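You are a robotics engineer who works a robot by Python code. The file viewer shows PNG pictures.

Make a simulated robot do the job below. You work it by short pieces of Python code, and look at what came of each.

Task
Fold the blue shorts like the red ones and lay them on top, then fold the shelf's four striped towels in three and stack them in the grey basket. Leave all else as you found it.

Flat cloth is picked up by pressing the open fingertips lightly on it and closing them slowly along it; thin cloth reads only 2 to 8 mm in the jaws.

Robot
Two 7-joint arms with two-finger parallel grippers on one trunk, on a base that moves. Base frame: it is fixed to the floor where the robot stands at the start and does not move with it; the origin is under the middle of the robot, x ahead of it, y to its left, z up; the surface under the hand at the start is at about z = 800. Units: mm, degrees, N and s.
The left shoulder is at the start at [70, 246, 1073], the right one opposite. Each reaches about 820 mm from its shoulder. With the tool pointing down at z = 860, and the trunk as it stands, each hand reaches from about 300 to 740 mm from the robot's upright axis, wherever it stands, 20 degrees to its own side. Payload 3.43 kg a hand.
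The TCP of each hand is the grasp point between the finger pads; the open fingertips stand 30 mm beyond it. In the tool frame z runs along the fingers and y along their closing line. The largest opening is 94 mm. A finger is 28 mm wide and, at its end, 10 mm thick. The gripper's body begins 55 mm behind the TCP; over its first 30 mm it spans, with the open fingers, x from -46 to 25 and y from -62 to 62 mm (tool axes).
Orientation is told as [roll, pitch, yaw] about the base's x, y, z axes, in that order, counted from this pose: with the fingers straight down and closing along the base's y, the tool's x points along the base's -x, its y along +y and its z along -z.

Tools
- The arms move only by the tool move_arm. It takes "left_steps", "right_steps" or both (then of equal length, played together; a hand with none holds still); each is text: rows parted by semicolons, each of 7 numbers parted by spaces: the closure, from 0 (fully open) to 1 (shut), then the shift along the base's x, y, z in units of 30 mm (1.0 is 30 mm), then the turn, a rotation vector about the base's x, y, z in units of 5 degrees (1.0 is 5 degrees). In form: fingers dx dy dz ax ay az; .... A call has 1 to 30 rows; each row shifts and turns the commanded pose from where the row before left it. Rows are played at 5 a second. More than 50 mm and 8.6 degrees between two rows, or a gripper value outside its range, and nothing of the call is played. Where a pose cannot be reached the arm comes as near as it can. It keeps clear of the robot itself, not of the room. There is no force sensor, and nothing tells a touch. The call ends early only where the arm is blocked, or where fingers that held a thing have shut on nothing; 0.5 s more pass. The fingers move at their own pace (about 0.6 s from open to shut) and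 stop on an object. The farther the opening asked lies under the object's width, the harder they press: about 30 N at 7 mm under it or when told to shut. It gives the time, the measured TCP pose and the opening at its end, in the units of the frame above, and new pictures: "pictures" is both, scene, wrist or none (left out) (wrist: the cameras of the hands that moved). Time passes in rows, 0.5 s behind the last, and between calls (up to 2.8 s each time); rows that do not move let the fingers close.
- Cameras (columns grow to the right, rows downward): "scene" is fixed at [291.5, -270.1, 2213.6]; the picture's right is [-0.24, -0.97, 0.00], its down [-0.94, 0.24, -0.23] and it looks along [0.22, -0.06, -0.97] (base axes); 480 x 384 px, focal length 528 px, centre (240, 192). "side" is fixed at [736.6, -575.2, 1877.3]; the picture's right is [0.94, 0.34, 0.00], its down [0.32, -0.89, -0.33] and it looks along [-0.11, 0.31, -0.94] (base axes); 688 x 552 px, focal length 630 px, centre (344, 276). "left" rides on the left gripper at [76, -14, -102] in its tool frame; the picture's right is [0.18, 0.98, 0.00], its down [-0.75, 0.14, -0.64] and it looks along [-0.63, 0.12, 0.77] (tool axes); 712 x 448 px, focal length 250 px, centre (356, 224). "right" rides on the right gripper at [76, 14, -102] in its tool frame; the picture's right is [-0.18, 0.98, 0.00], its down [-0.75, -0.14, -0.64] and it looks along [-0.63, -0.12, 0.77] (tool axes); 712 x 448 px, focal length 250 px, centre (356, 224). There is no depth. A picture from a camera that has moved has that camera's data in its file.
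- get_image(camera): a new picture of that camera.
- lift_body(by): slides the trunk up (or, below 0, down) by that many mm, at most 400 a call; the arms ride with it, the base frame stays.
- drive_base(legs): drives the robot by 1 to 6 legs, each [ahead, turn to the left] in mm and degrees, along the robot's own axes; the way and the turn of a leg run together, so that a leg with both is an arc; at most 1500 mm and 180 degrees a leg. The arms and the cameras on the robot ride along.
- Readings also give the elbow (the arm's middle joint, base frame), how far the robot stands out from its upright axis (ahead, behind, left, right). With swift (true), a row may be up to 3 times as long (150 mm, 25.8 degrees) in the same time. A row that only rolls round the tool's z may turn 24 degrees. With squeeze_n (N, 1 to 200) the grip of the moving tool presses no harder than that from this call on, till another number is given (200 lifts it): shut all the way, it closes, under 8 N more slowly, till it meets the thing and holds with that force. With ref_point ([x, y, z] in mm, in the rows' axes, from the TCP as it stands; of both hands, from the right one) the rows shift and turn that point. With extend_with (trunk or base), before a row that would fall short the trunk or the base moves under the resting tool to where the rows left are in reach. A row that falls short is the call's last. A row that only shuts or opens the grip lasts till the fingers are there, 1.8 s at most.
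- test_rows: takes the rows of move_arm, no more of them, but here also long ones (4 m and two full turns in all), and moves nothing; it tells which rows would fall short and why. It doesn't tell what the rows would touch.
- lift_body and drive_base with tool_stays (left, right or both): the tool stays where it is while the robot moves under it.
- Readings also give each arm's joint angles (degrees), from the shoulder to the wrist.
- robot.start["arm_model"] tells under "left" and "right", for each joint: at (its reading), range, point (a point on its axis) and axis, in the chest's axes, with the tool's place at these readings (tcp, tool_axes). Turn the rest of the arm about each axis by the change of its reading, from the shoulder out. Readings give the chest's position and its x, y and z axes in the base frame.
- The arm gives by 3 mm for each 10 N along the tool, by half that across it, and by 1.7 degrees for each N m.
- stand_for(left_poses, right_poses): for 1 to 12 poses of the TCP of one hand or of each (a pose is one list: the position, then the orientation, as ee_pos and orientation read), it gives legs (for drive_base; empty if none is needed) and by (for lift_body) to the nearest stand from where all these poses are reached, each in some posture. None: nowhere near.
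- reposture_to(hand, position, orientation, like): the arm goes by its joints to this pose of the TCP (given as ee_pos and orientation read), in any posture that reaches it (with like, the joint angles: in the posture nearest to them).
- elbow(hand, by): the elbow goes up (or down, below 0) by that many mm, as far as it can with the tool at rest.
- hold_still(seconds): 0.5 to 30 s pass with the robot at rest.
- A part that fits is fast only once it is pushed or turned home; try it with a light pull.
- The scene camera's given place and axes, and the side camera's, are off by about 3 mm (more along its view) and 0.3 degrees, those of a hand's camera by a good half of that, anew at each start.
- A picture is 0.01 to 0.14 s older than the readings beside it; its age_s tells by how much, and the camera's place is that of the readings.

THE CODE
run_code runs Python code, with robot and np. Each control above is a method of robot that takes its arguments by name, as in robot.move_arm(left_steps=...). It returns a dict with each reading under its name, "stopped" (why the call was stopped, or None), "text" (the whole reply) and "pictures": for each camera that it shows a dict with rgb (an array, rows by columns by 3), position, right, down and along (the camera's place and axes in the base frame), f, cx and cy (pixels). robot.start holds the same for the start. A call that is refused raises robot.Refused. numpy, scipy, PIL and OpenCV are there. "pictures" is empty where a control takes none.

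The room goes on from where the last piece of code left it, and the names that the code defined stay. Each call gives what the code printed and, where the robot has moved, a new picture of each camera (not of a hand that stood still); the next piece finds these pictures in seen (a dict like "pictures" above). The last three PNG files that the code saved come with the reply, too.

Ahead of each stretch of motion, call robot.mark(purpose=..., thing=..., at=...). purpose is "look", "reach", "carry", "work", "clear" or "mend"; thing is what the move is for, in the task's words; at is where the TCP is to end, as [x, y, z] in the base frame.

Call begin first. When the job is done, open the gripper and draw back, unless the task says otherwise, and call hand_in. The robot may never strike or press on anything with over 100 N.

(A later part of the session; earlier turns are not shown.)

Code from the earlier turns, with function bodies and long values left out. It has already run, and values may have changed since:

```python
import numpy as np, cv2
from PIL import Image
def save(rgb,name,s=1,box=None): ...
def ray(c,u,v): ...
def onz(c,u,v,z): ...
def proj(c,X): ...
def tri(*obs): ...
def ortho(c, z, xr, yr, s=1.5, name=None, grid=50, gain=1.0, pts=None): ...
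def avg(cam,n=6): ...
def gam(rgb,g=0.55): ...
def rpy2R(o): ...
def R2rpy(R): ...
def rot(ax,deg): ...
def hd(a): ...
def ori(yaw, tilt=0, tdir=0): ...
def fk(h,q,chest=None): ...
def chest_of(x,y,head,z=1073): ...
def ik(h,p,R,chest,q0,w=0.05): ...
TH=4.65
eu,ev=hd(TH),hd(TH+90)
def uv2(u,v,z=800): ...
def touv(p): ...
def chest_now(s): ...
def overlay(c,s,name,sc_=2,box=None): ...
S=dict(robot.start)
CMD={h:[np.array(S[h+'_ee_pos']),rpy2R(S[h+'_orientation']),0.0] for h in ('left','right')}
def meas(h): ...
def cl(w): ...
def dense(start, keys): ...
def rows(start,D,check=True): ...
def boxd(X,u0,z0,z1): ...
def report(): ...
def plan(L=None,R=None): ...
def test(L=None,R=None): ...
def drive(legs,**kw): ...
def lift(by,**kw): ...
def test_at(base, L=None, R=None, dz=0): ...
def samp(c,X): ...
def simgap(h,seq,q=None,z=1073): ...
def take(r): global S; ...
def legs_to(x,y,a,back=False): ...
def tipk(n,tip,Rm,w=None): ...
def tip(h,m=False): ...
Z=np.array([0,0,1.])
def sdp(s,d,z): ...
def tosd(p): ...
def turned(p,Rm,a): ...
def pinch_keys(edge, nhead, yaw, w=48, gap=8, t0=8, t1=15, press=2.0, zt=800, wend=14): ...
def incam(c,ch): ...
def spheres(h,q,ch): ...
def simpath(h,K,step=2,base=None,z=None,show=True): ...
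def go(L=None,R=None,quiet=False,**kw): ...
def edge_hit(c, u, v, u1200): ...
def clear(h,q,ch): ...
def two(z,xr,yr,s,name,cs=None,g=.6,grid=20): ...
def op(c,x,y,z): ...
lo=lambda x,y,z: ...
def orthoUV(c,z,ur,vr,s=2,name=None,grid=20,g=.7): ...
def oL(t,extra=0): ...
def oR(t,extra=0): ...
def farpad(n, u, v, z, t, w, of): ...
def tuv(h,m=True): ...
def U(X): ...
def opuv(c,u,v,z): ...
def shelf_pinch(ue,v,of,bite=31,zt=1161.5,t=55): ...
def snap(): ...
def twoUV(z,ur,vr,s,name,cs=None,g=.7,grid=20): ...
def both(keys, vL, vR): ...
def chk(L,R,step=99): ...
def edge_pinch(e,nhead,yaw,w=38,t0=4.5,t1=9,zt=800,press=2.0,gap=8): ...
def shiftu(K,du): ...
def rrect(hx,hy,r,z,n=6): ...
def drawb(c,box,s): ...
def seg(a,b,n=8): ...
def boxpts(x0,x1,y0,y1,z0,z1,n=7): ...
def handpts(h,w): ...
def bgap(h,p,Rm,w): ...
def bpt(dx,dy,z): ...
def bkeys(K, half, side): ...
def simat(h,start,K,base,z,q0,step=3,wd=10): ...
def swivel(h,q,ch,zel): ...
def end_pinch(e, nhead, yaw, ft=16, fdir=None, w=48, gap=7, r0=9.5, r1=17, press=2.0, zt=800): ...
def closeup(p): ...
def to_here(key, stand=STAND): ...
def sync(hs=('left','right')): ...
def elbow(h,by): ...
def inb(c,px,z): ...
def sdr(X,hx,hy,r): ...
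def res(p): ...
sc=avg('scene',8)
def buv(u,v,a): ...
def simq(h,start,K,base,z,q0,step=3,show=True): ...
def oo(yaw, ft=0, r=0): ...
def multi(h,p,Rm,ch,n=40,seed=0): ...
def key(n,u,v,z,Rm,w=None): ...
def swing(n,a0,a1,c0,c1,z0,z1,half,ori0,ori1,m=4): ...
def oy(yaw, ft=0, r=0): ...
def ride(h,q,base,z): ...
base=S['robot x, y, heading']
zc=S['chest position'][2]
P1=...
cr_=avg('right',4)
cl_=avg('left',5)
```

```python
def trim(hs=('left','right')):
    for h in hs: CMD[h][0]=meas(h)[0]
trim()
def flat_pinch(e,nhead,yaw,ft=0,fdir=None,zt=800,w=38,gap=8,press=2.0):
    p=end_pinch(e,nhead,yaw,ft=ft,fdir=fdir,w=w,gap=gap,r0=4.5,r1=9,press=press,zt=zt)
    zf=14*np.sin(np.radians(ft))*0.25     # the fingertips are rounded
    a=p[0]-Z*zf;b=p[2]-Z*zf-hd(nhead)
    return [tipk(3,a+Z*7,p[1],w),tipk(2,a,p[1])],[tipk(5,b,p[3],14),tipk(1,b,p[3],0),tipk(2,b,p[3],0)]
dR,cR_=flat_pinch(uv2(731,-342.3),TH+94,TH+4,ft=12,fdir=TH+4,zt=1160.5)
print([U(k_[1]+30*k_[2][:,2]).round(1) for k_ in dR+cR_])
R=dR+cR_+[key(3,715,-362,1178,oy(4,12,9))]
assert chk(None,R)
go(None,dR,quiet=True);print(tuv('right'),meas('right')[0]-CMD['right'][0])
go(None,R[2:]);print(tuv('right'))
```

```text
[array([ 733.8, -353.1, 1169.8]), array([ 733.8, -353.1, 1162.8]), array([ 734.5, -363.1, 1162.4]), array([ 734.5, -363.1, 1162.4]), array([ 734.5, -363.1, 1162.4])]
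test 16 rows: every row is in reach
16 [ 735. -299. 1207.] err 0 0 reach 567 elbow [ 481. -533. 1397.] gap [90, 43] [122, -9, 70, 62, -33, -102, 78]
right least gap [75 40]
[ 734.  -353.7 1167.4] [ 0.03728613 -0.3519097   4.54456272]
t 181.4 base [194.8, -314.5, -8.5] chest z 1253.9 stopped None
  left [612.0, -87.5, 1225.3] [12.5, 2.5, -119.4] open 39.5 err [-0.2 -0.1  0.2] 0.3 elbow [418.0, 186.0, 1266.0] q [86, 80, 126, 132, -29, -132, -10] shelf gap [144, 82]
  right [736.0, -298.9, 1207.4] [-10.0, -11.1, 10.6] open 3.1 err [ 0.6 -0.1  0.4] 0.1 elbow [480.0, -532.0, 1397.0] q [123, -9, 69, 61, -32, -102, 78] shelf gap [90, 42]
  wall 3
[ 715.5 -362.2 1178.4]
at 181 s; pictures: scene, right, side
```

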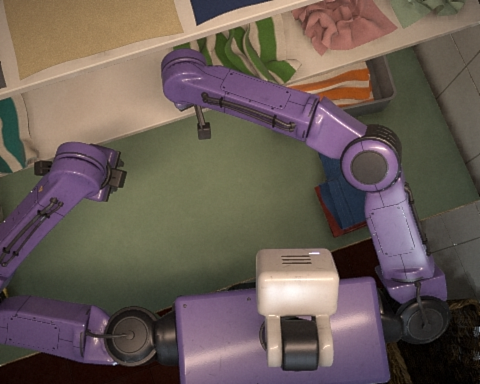

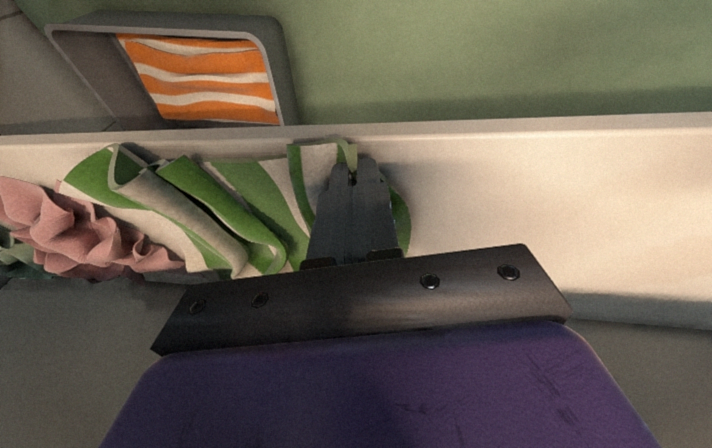

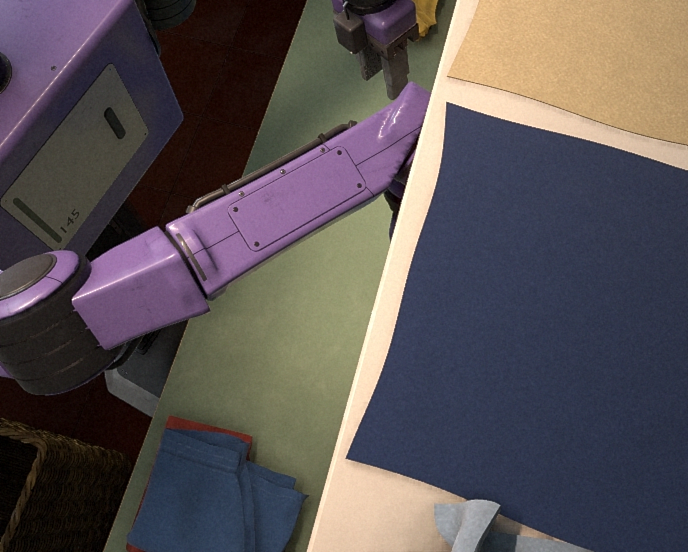

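```python
R=[key(11,545,-352,1180,oy(4,12,9))]
L=[key(11,715,-200,1186,oy(-165,12,5))]
assert chk(L,R)
robot.mark(purpose='carry',thing='green striped towel',at=list(R[-1][1]))
go(L,R)
cl_=avg('left',4);save(gam(cl_['rgb'],.6),'a.png',2)
```

```text
test 11 rows: every row is in reach
11 [ 722. -139. 1215.] err 0 0 reach 409 elbow [ 517.  115. 1235.] gap [98, 33] [78, 56, 129, 110, -41, -141, -47]
left least gap [98 33]
11 [ 565. -303. 1209.] err 0 0 reach 436 elbow [ 425. -589. 1469.] gap [174, 147] [139, 4, 75, 103, -29, -93, 98]
right least gap [90 43]
t 184.2 base [194.8, -314.5, -8.4] chest z 1253.8 stopped None
  left [722.8, -139.4, 1215.0] [8.0, 10.0, -159.1] open 39.5 err [ 0.4 -0.1 -0.2] 0.2 elbow [511.0, 122.0, 1253.0] q [85, 58, 121, 110, -42, -134, -52] shelf gap [98, 33]
  right [566.0, -303.7, 1208.4] [-10.0, -11.4, 10.6] open 3.1 err [ 0.8 -1.1 -0.6] 0.2 elbow [425.0, -590.0, 1469.0] q [139, 4, 74, 103, -29, -93, 98] shelf gap [174, 147]
  wall 5
at 184 s; pictures: scene, right, left, side, a.png
```

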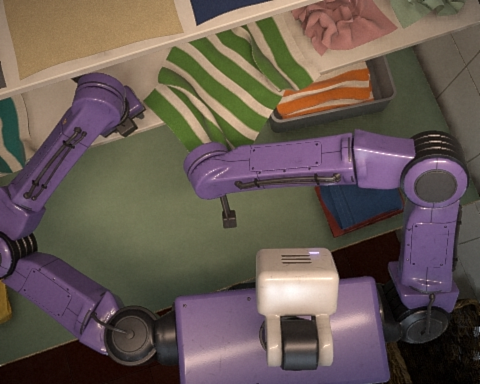

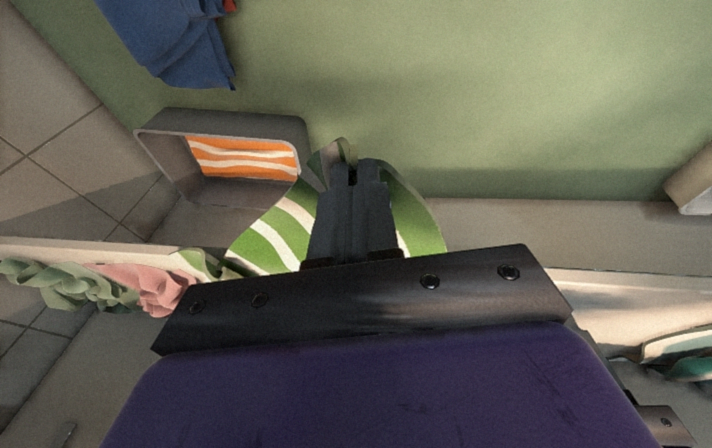

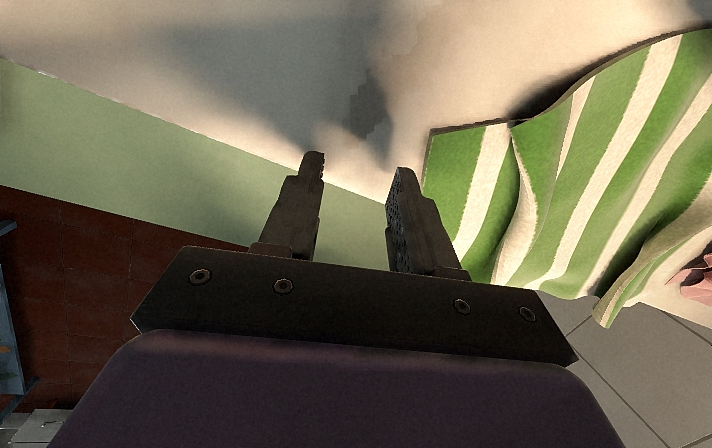

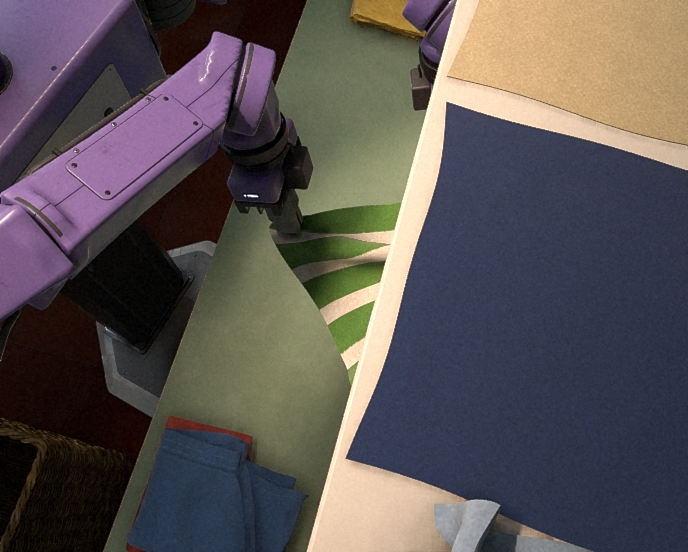

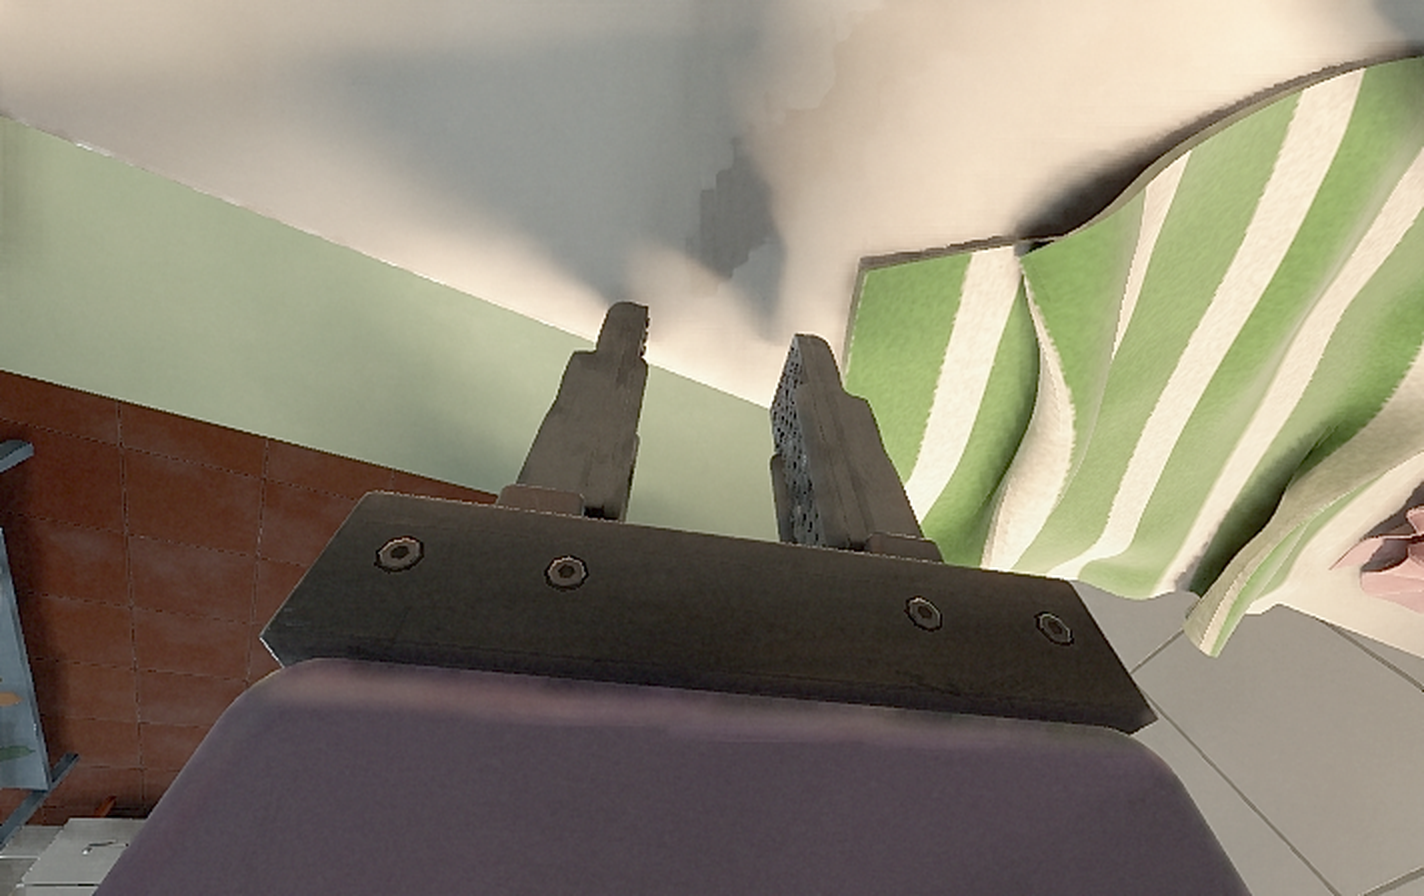

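```python
for p in [(862,258),(853,310),(844,368),(970,246),(1020,240),(640,355),(770,408)]:
    print(p,U(onz(cl_,p[0]/2,p[1]/2,1162.5)).round(1))
sc=avg('scene',6)
orthoUV(sc,1164,(560,860),(-460,-160),3,'a.png')
print(tuv('left'),tuv('right'))
```

```text
(862, 258) [ 760.9 -238.5 1162.5]
(853, 310) [ 745.2 -245.5 1162.5]
(844, 368) [ 725.7 -254.6 1162.5]
(970, 246) [ 779.8 -272.  1162.5]
(1020, 240) [ 788.9 -287.9 1162.5]
(640, 355) [ 702.6 -183.2 1162.5]
(770, 408) [ 701.  -235.9 1162.5]
[ 715.2 -200.1 1185.7] [ 545.9 -353.2 1179.4]
at 184 s; pictures: a.png
```

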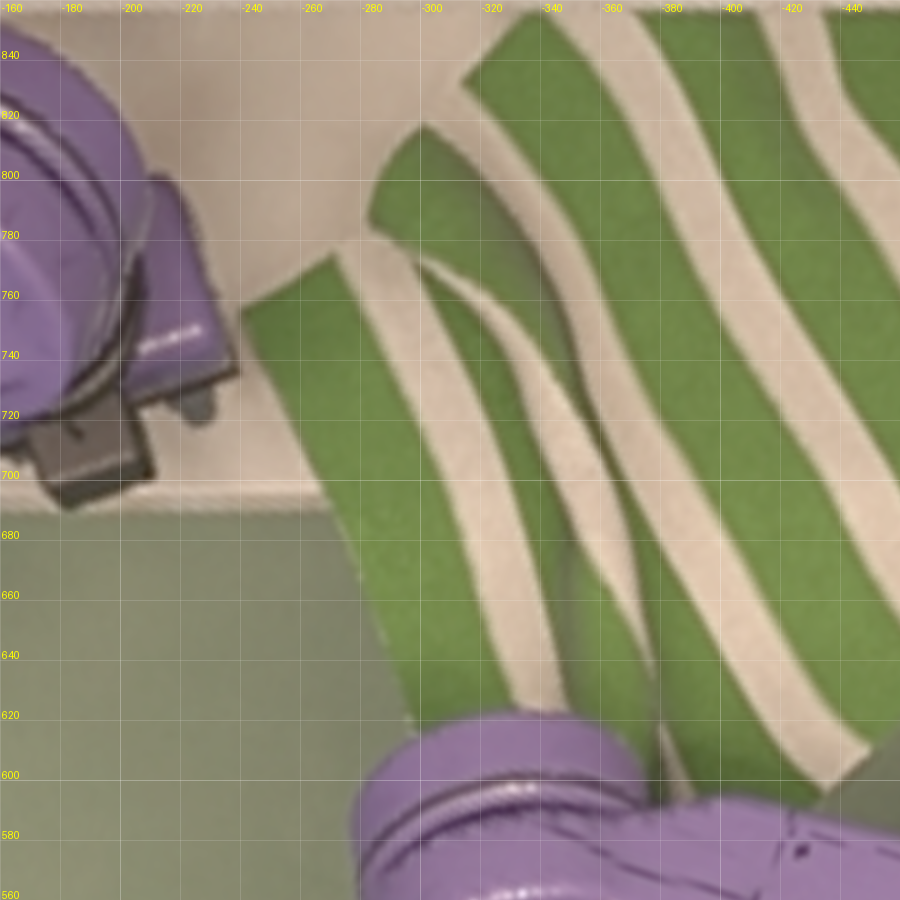

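```python
def flat_pinch(e,nhead,yaw,ft=0,fdir=None,zt=800,w=38,gap=8,press=2.0):
    p=end_pinch(e,nhead,yaw,ft=ft,fdir=fdir,w=w,gap=gap,r0=4.5,r1=9,press=press,zt=zt)
    a=p[0];b=p[2]-hd(nhead)
    return [tipk(3,a+Z*7,p[1],w),tipk(2,a,p[1])],[tipk(5,b,p[3],14),tipk(1,b,p[3],0),tipk(2,b,p[3],0)]
dL,cL_=flat_pinch(uv2(734,-251),TH+115,TH-155,ft=6,fdir=TH+25,zt=1162)
dL[0]=(4,)+dL[0][1:]
print([U(k_[1]+30*k_[2][:,2]).round(1) for k_ in dL+cL_])
up=(3,cL_[-1][1]+Z*13-eu*8,cL_[-1][2],None)
assert chk(dL+cL_+[up],None)
robot.mark(purpose='reach',thing='green striped towel',at=list(cL_[-1][1]))
go(dL,None,quiet=True);print(tuv('left'),meas('left')[0]-CMD['left'][0])
go(cL_+[up],None);print(tuv('left'))
```

```text
[array([ 740.5, -260.1, 1170.6]), array([ 740.5, -260.1, 1163.6]), array([ 744.7, -269.2, 1163.2]), array([ 744.7, -269.2, 1163.2]), array([ 744.7, -269.2, 1163.2])]
test 17 rows: every row is in reach
17 [ 751. -206. 1206.] err 0 0 reach 452 elbow [ 553.   68. 1257.] gap [87, 41] [88, 45, 115, 99, -46, -132, -41]
left least gap [74 34]
[ 740.4 -260.7 1164. ] [-0.12884556 -0.5433898   0.37452244]
t 193.8 base [194.8, -314.5, -8.5] chest z 1253.6 stopped None
  left [751.1, -206.7, 1205.8] [8.9, 6.1, -149.5] open 6.2 err [ 0.  -0.6  0.2] 0.2 elbow [553.0, 68.0, 1260.0] q [88, 45, 114, 99, -46, -132, -41] shelf gap [88, 40]
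  right [566.2, -303.4, 1208.4] [-10.0, -11.4, 10.6] open 3.1 err [ 1.  -0.8 -0.6] 0.2 elbow [425.0, -590.0, 1468.0] q [139, 4, 74, 103, -29, -93, 98] shelf gap [174, 147]
  wall 14
[ 736.7 -269.7 1176.3]
at 194 s; pictures: scene, left, side
```

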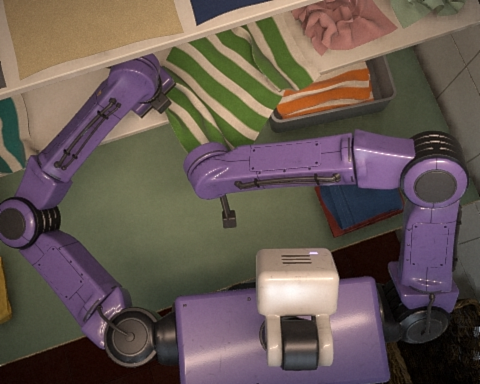

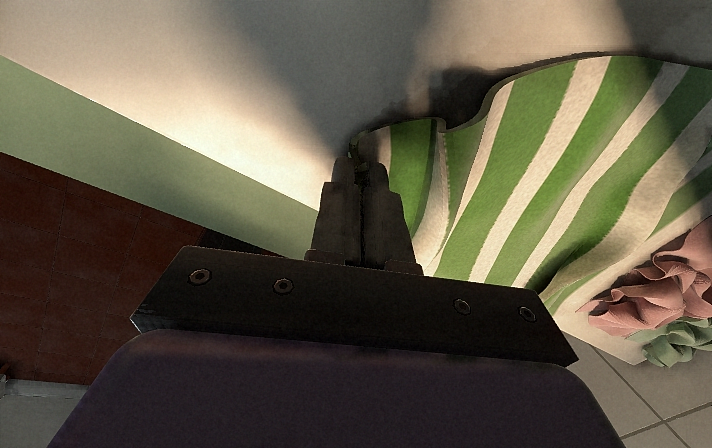

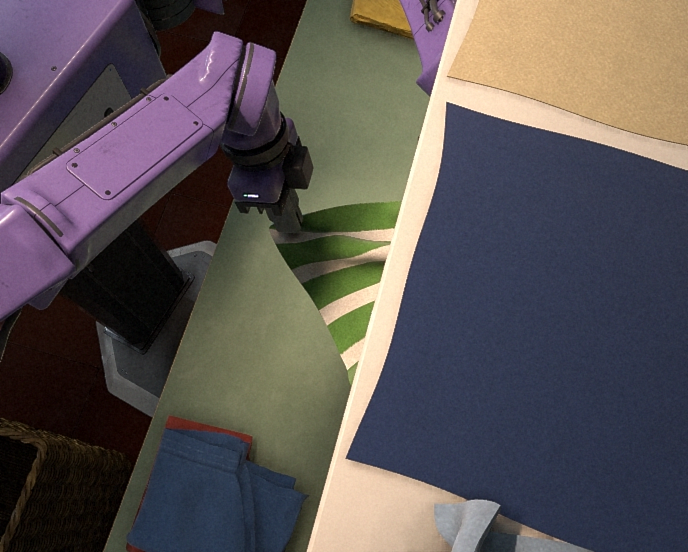

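```python
cl_=avg('left',5);save(gam(cl_['rgb'],.45),'a.png',8,(300,100,430,200))
a_,b_=tuv('left',False),tuv('right',False);c0=(a_[:2]+b_[:2])/2;d_=a_-b_;a0=np.degrees(np.arctan2(d_[1],d_[0]));print(c0,a0,np.linalg.norm(d_))
o0={h:CMD[h][1] for h in CMD};o1={'left':rot(eu,3)@oL(22),'right':rot(eu,8)@oR(22)}
print([U(o1[h][:,2]).round(2) for h in o1])
SW=swing(4,a0,90,c0,(560,-300),1178,1215,105,o0,o1)
L=SW['left']+[key(6,540,-195,1330,o1['left'])];R=SW['right']+[key(6,540,-405,1330,o1['right'])]
t=test(L,R)
for h,K in (('left',L),('right',R)): simq(h,CMD[h],K,S['robot x, y, heading'],S['chest position'][2],S[h+'_joint angles'],step=2)
```

```text
[ 640.85 -310.6 ] 23.360717357429763 208.85202895830344
[array([ 0.4,  0. , -0.9]), array([ 0.4,  0.1, -0.9])]
test 22 rows: every row is in reach
  2 [ 722. -257. 1181.] err 0 0 reach 434 elbow [ 544.   41. 1264.] gap [92, 37] [90, 49, 114, 104, -46, -130, -34]
  4 [ 701. -240. 1187.] err 0 0 reach 404 elbow [ 529.   63. 1272.] gap [104, 36] [92, 54, 112, 111, -45, -129, -24]
  6 [ 680. -228. 1192.] err 0 0 reach 378 elbow [ 516.   80. 1278.] gap [116, 44] [95, 58, 111, 117, -44, -128, -14]
  8 [ 658. -218. 1196.] err 0 0 reach 353 elbow [ 503.   94. 1285.] gap [126, 60] [98, 62, 109, 123, -42, -128, -3]
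  10 [ 635. -209. 1201.] err 0 0 reach 328 elbow [ 491.  104. 1293.] gap [140, 81] [102, 65, 108, 128, -40, -129, 8]
  12 [ 610. -202. 1206.] err 0 0 reach 305 elbow [ 480.  112. 1301.] gap [156, 105] [106, 67, 106, 133, -36, -131, 20]
  14 [ 583. -198. 1210.] err 0 0 reach 283 elbow [ 473.  115. 1313.] gap [175, 134] [113, 67, 103, 138, -31, -133, 35]
  16 [ 560. -195. 1215.] err 0 0 reach 267 elbow [ 467.  116. 1325.] gap [194, 153] [118, 67, 101, 141, -26, -135, 46]
  18 [ 551. -195. 1250.] err 0 0 reach 284 elbow [ 464.  112. 1344.] gap [224, 138] [126, 65, 100, 138, -17, -139, 49]
  20 [ 544. -195. 1299.] err 0 0 reach 317 elbow [ 457.  104. 1372.] gap [248, 124] [135, 62, 98, 131, -6, -145, 52]
  22 [ 540. -195. 1330.] err 0 0 reach 340 elbow [ 450.   98. 1391.] gap [266, 118] [141, 59, 96, 126, 0, -149, 53]
left least lower, top, -err, -ang, joint margin [89. 35. -0. -0.  3.]
  2 [ 543. -362. 1183.] err 0 0 reach 423 elbow [ 374. -639. 1464.] gap [182, 155] [138, 7, 76, 106, -32, -94, 92]
  4 [ 540. -376. 1187.] err 0 0 reach 404 elbow [ 374. -665. 1456.] gap [186, 165] [136, 12, 79, 111, -37, -95, 82]
  6 [ 541. -385. 1192.] err 0 0 reach 391 elbow [ 374. -685. 1446.] gap [189, 169] [133, 16, 81, 114, -41, -95, 73]
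  8 [ 543. -393. 1196.] err 0 0 reach 381 elbow [ 375. -705. 1435.] gap [191, 172] [131, 20, 84, 117, -43, -96, 64]
  10 [ 546. -399. 1201.] err 0 0 reach 373 elbow [ 376. -721. 1421.] gap [193, 170] [128, 24, 86, 118, -46, -97, 54]
  12 [ 550. -403. 1206.] err 0 0 reach 369 elbow [ 377. -735. 1406.] gap [193, 164] [124, 26, 89, 119, -48, -98, 43]
  14 [ 556. -404. 1210.] err 0 0 reach 369 elbow [ 381. -747. 1389.] gap [193, 158] [120, 29, 92, 119, -50, -98, 30]
  16 [ 560. -405. 1215.] err 0 0 reach 371 elbow [ 383. -753. 1378.] gap [194, 152] [117, 30, 95, 119, -50, -99, 20]
  18 [ 554. -405. 1250.] err 0 0 reach 383 elbow [ 375. -750. 1394.] gap [225, 135] [121, 29, 97, 116, -44, -102, 20]
  20 [ 546. -405. 1299.] err 0 0 reach 405 elbow [ 362. -743. 1417.] gap [270, 122] [127, 29, 99, 111, -35, -107, 20]
  22 [ 540. -405. 1330.] err 0 0 reach 421 elbow [ 354. -737. 1431.] gap [299, 118] [130, 28, 100, 107, -30, -110, 20]
right least lower, top, -err, -ang, joint margin [178. 118.  -0.  -0.  25.]
at 194 s; pictures: scene, side, a.png
```

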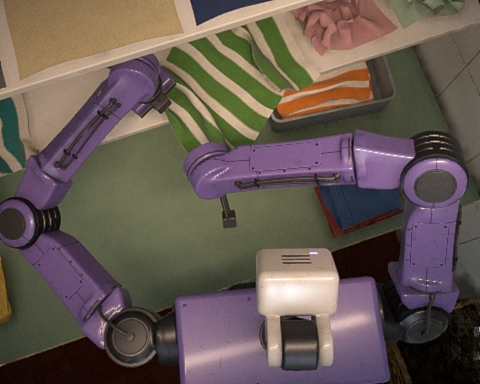

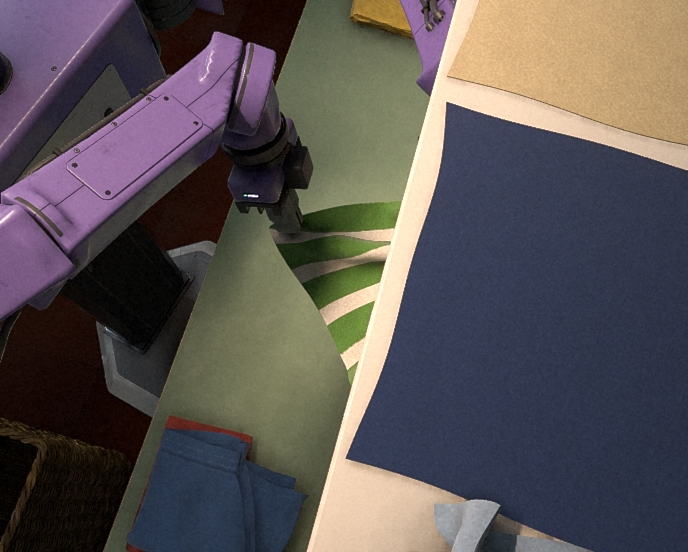

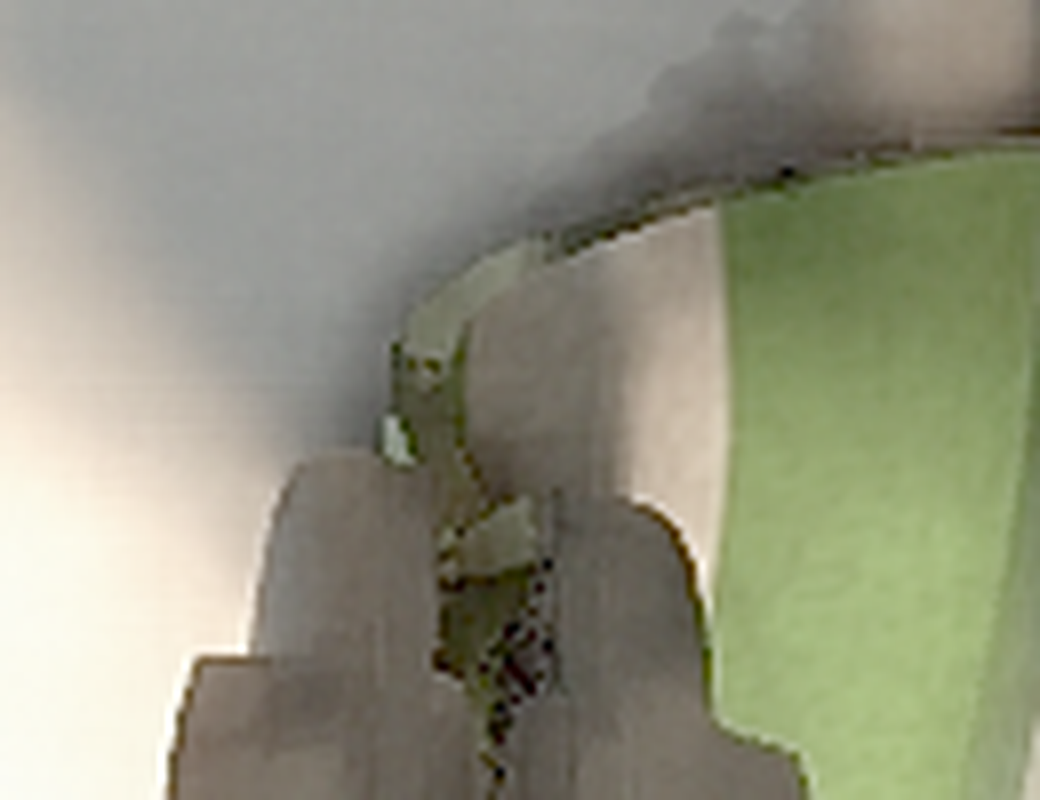

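```python
robot.mark(purpose='carry',thing='green striped towel',at=list(uv2(460,-330,1350)))
go(L,R,quiet=True)
drive([[-85,13]])
print(touv(np.array(S['robot x, y, heading'])),tuv('left'),tuv('right'))
```

```text
t 201.1 base [110.5, -313.4, 4.2] chest z 1255.3 stopped None
  left [412.9, -77.1, 1357.3] [21.9, 3.1, -72.5] open 4.2 err [0. 0. 0.] 0.0 elbow [248.0, 181.0, 1393.0] q [142, 59, 96, 126, 0, -148, 53] shelf gap [373, 236]
  right [478.3, -279.4, 1356.6] [-22.0, -8.1, 107.7] open 3.1 err [0. 0. 0.] 0.0 elbow [410.0, -645.0, 1432.0] q [130, 28, 100, 108, -30, -110, 20] shelf gap [341, 190]
  wall 5
[  84.72934517 -321.32654429] [ 415.9 -106.4 1329.5] [ 464.1 -310.9 1329.1]
at 202 s; pictures: scene, right, left, side
```

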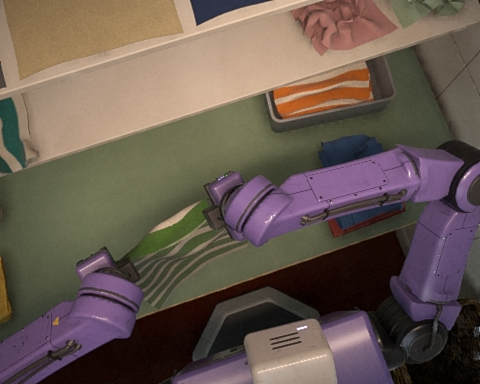

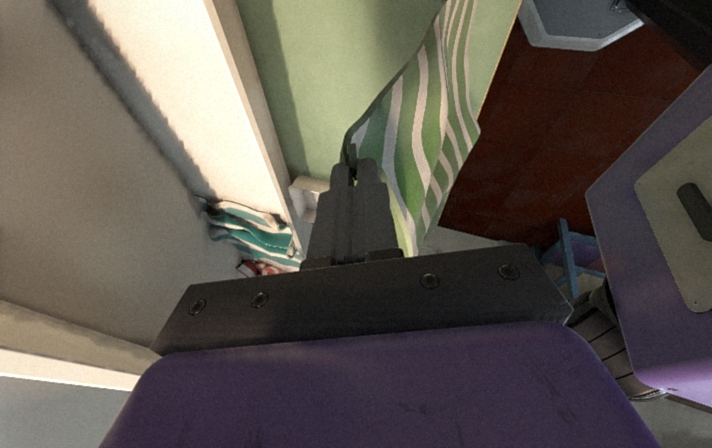

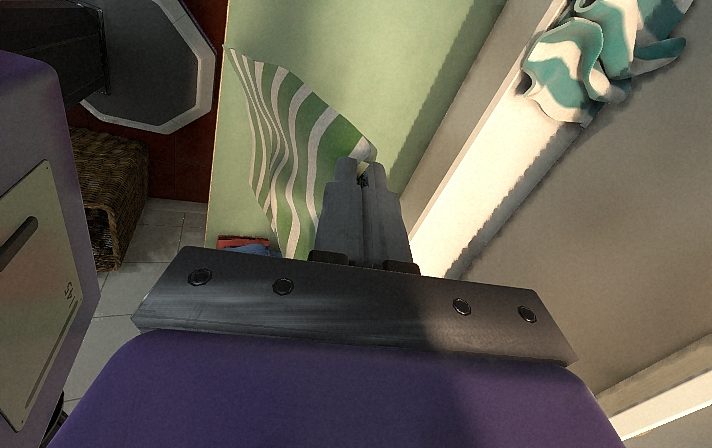

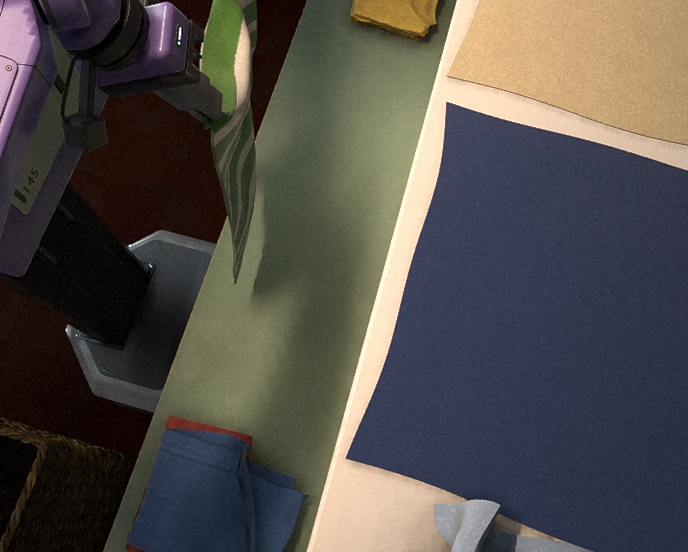

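```python
cl_=avg('left',5);cr_=avg('right',5);sc=avg('scene',4);sd=avg('side',4)
tl0,tr0=cl_,cr_
a=Image.fromarray(gam(cl_['rgb'],.6)).crop((300,110,430,210)).resize((780,600),Image.LANCZOS)
b=Image.fromarray(gam(cr_['rgb'],.6)).crop((290,110,420,210)).resize((780,600),Image.LANCZOS)
Image.fromarray(np.hstack([np.array(a),np.array(b)])).save('a.png')
save(gam(cl_['rgb'],.7),'b.png',5,(490,0,712,160))
save(gam(cr_['rgb'],.6),'c.png',7,(180,170,330,290))
print(S['left_opening'])
```

```text
4.2
at 207 s; pictures: a.png, b.png, c.png
```

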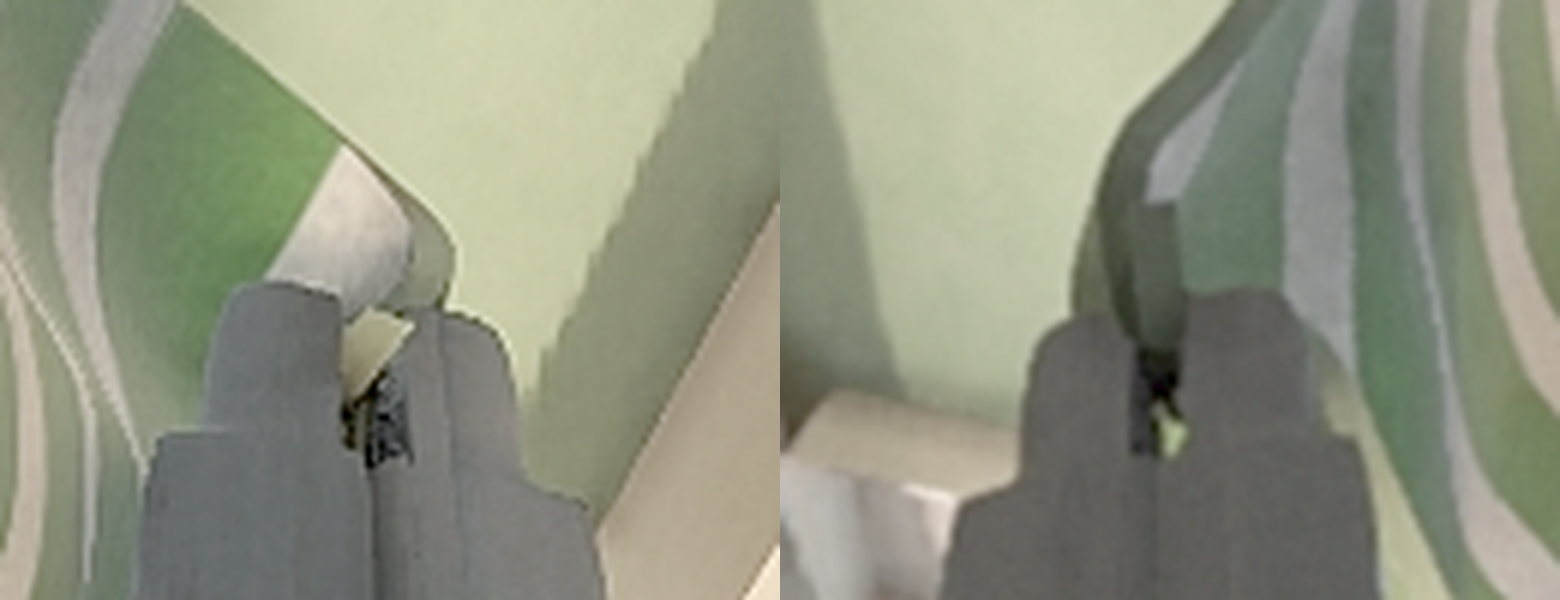

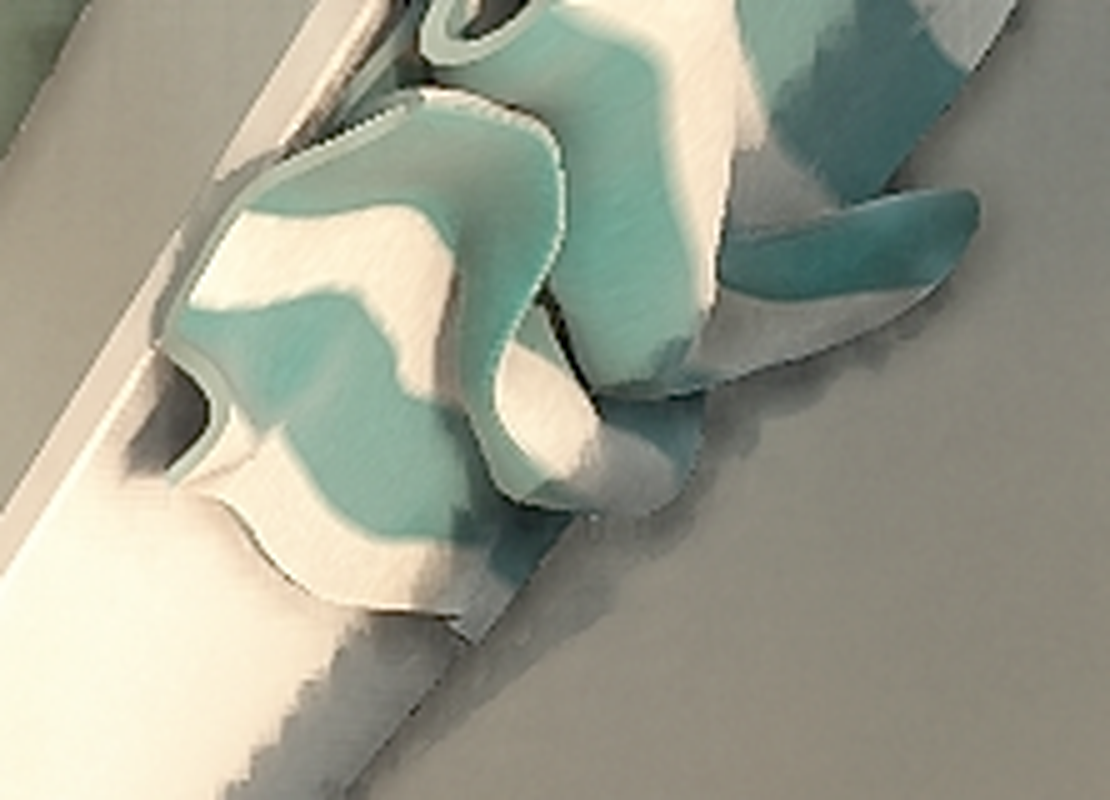

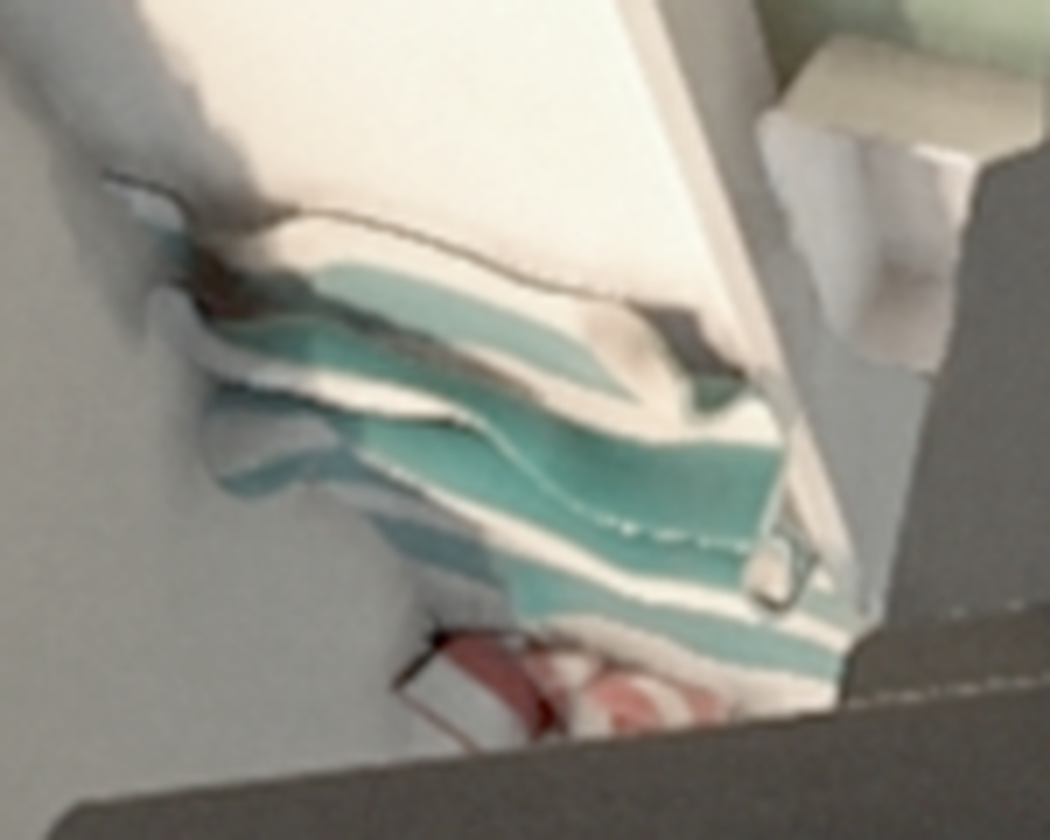

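```python
trim()
def both2(keys,vL,vR,rl=0,rr=0):
    return [tipk(n,uv2(u,vL,z),rot(eu,rl)@oL(t),w) for n,u,z,t,w in keys],[tipk(n,uv2(u,vR,z),rot(eu,rr)@oR(t),w) for n,u,z,t,w in keys]
vL,vR=-194,-406
L,R=both2([(7,590,1318,30,None),(6,670,1300,35,None)],vL,vR,0,5)
assert chk(L,R)
robot.mark(purpose='carry',thing='green striped towel',at=list(uv2(405,vR,1060)))
go(L,R)
sd=avg('side',2);save(gam(sd['rgb'],.7),'a.png',3,(200,0,480,380))
```

```text
test 13 rows: every row is in reach
13 [ 666. -140. 1325.] err 0 0 reach 463 elbow [ 408.   91. 1300.] gap [211, 43] [97, 32, 119, 96, -65, -132, 13]
left least gap [211  43]
13 [ 684. -354. 1324.] err 0 0 reach 471 elbow [ 441. -665. 1373.] gap [211, 42] [117, 33, 94, 94, -62, -105, 6]
right least gap [211  42]
t 210.2 base [110.5, -313.4, 4.2] chest z 1254.7 stopped None
  left [664.5, -140.2, 1324.8] [34.9, 0.0, -85.1] open 4.2 err [-1.9  0.2  0.2] 0.3 elbow [398.0, 98.0, 1318.0] q [102, 34, 113, 96, -64, -126, 11] shelf gap [212, 44]
  right [682.3, -353.2, 1325.5] [-35.0, -5.0, 94.9] open 2.9 err [-1.4  0.7  1. ] 0.3 elbow [440.0, -664.0, 1373.0] q [116, 33, 95, 94, -62, -105, 6] shelf gap [213, 43]
  wall 7
at 212 s; pictures: scene, right, left, side, a.png
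```

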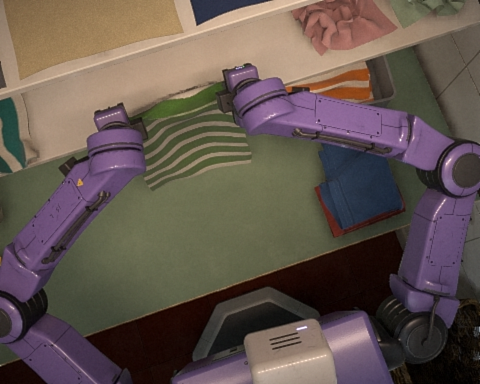

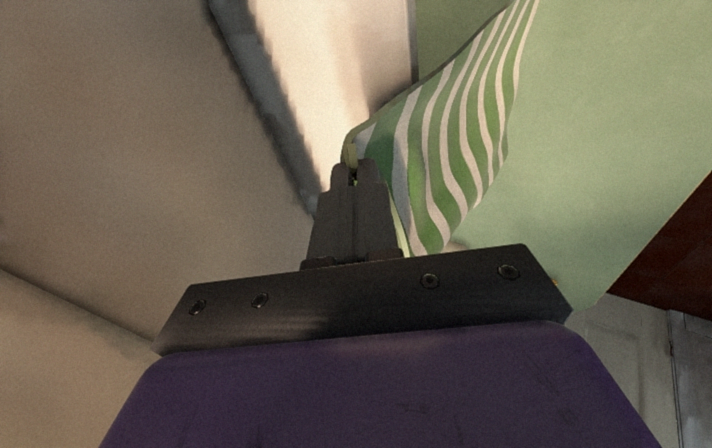

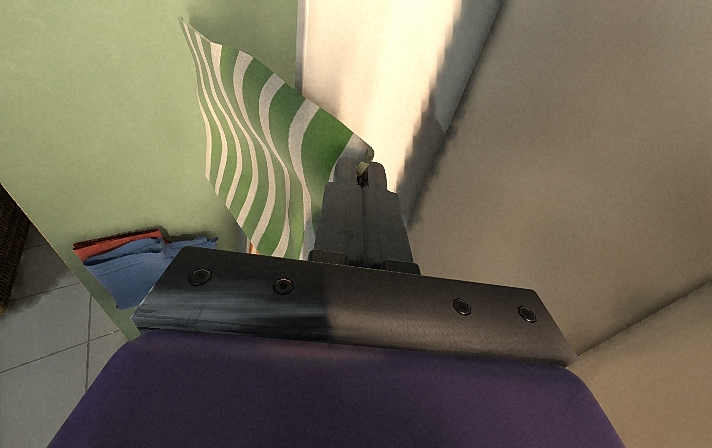

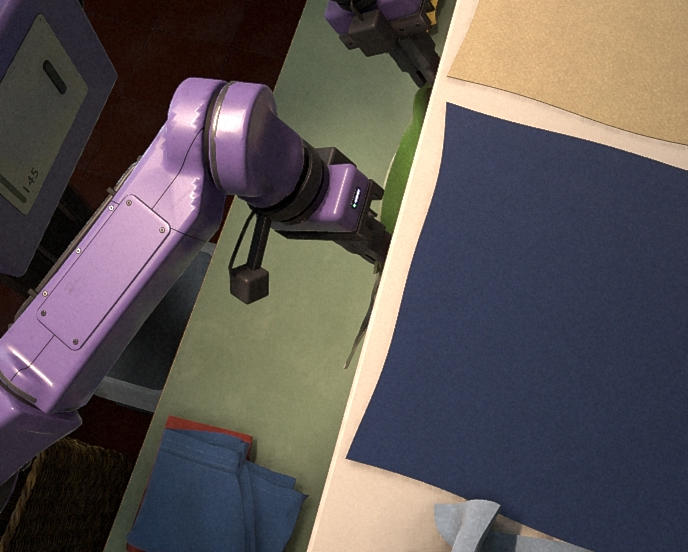

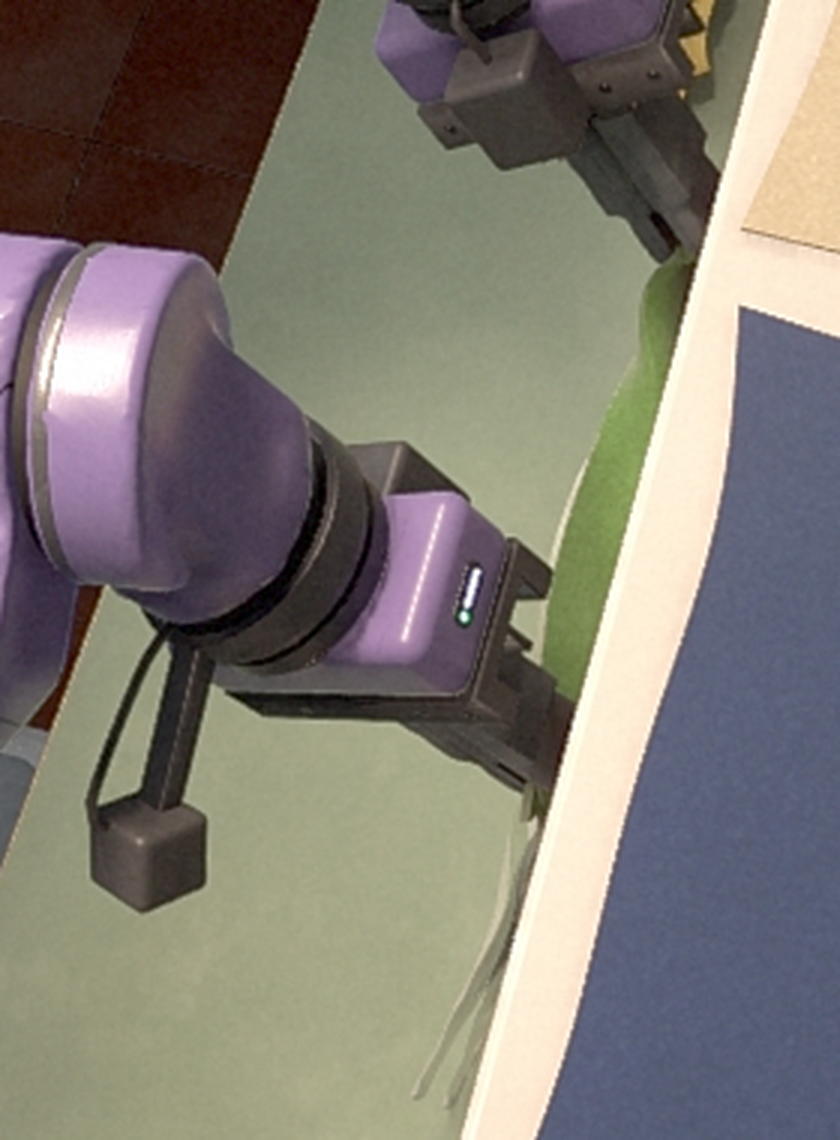

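```python
sc=avg('scene',3);cl_=avg('left',2);cr_=avg('right',2)
save(gam(sc['rgb'],.7),'a.png',8,(130,80,270,200))
X,e=tri((sc,152,191),(cl_,179.5,17));print(U(X).round(),e)
X,e=tri((sc,251.5,162.5),(sd,338.5,366));print(U(X).round(),e)
X,e=tri((sc,251.5,162.5),(cl_,206,177));print(U(X).round(),e)
X,e=tri((sc,152,191),(cr_,507,157));print(U(X).round(),e)
```

```text
[ 649. -172.  841.] [2.6, 2.6]
[ 628. -446.  886.] [0.7, 0.7]
[ 639. -450.  840.] [2.5, 2.5]
[ 638. -178.  892.] [1.4, 1.4]
at 214 s; pictures: a.png
```

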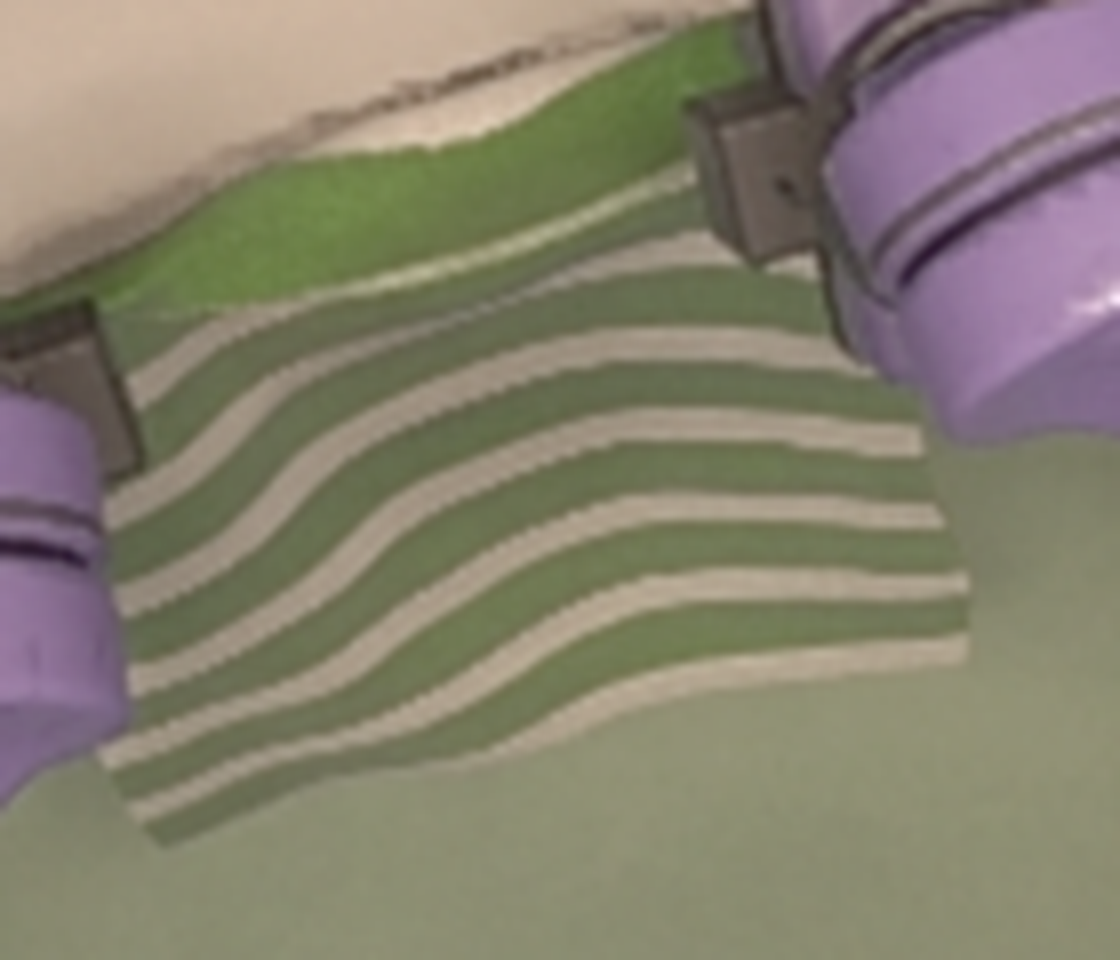

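```python
trim()
L,R=both2([(3,680,1268,35,None),(2,645,1247,34,None),(2,592,1214,29,None),(3,527,1160,20,None),(4,445,1086,6,None),(4,378,1020,-10,None)],vL,vR,0,4)
assert chk(L,R,6)
go(L,R)
sc=avg('scene',4);sd=avg('side',4)
twoUV(803,(300,760),(-520,-80),1.7,'a.png')
```

```text
test 18 rows: every row is in reach
6 [ 617. -144. 1257.] err 0 0 reach 402 elbow [ 381.  127. 1292.] gap [181, 120] [97, 41, 110, 111, -63, -124, 19]
12 [ 492. -155. 1152.] err 0 0 reach 315 elbow [ 354.  157. 1274.] gap [187, 230] [93, 50, 103, 131, -50, -121, 32]
18 [ 398. -162. 1050.] err 0 0 reach 288 elbow [ 344.  165. 1225.] gap [226, 307] [81, 52, 95, 137, -48, -114, 33]
left least gap [177  47]
6 [ 634. -358. 1257.] err 0 0 reach 412 elbow [ 434. -691. 1355.] gap [181, 120] [114, 39, 91, 109, -64, -103, 14]
12 [ 510. -368. 1152.] err 0 0 reach 326 elbow [ 425. -717. 1333.] gap [187, 230] [111, 45, 86, 129, -54, -101, 25]
18 [ 415. -376. 1049.] err 0 0 reach 300 elbow [ 436. -718. 1282.] gap [226, 292] [98, 45, 79, 134, -51, -94, 24]
right least gap [177  46]
t 218.2 base [110.5, -313.4, 4.2] chest z 1255.6 stopped None
  left [397.2, -162.3, 1050.2] [-9.8, 0.0, -85.3] open 3.9 err [-0.5 -0.   0.7] 0.2 elbow [344.1, 164.0, 1224.0] q [80, 52, 95, 137, -48, -115, 34] shelf gap [227, 307]
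  right [414.1, -375.8, 1049.0] [9.9, -4.2, 94.6] open 2.9 err [-0.9 -0.1 -0.5] 0.2 elbow [435.0, -719.0, 1282.0] q [98, 46, 79, 135, -51, -94, 24] shelf gap [227, 292]
  wall 9
at 219 s; pictures: scene, right, left, side, a.png
```

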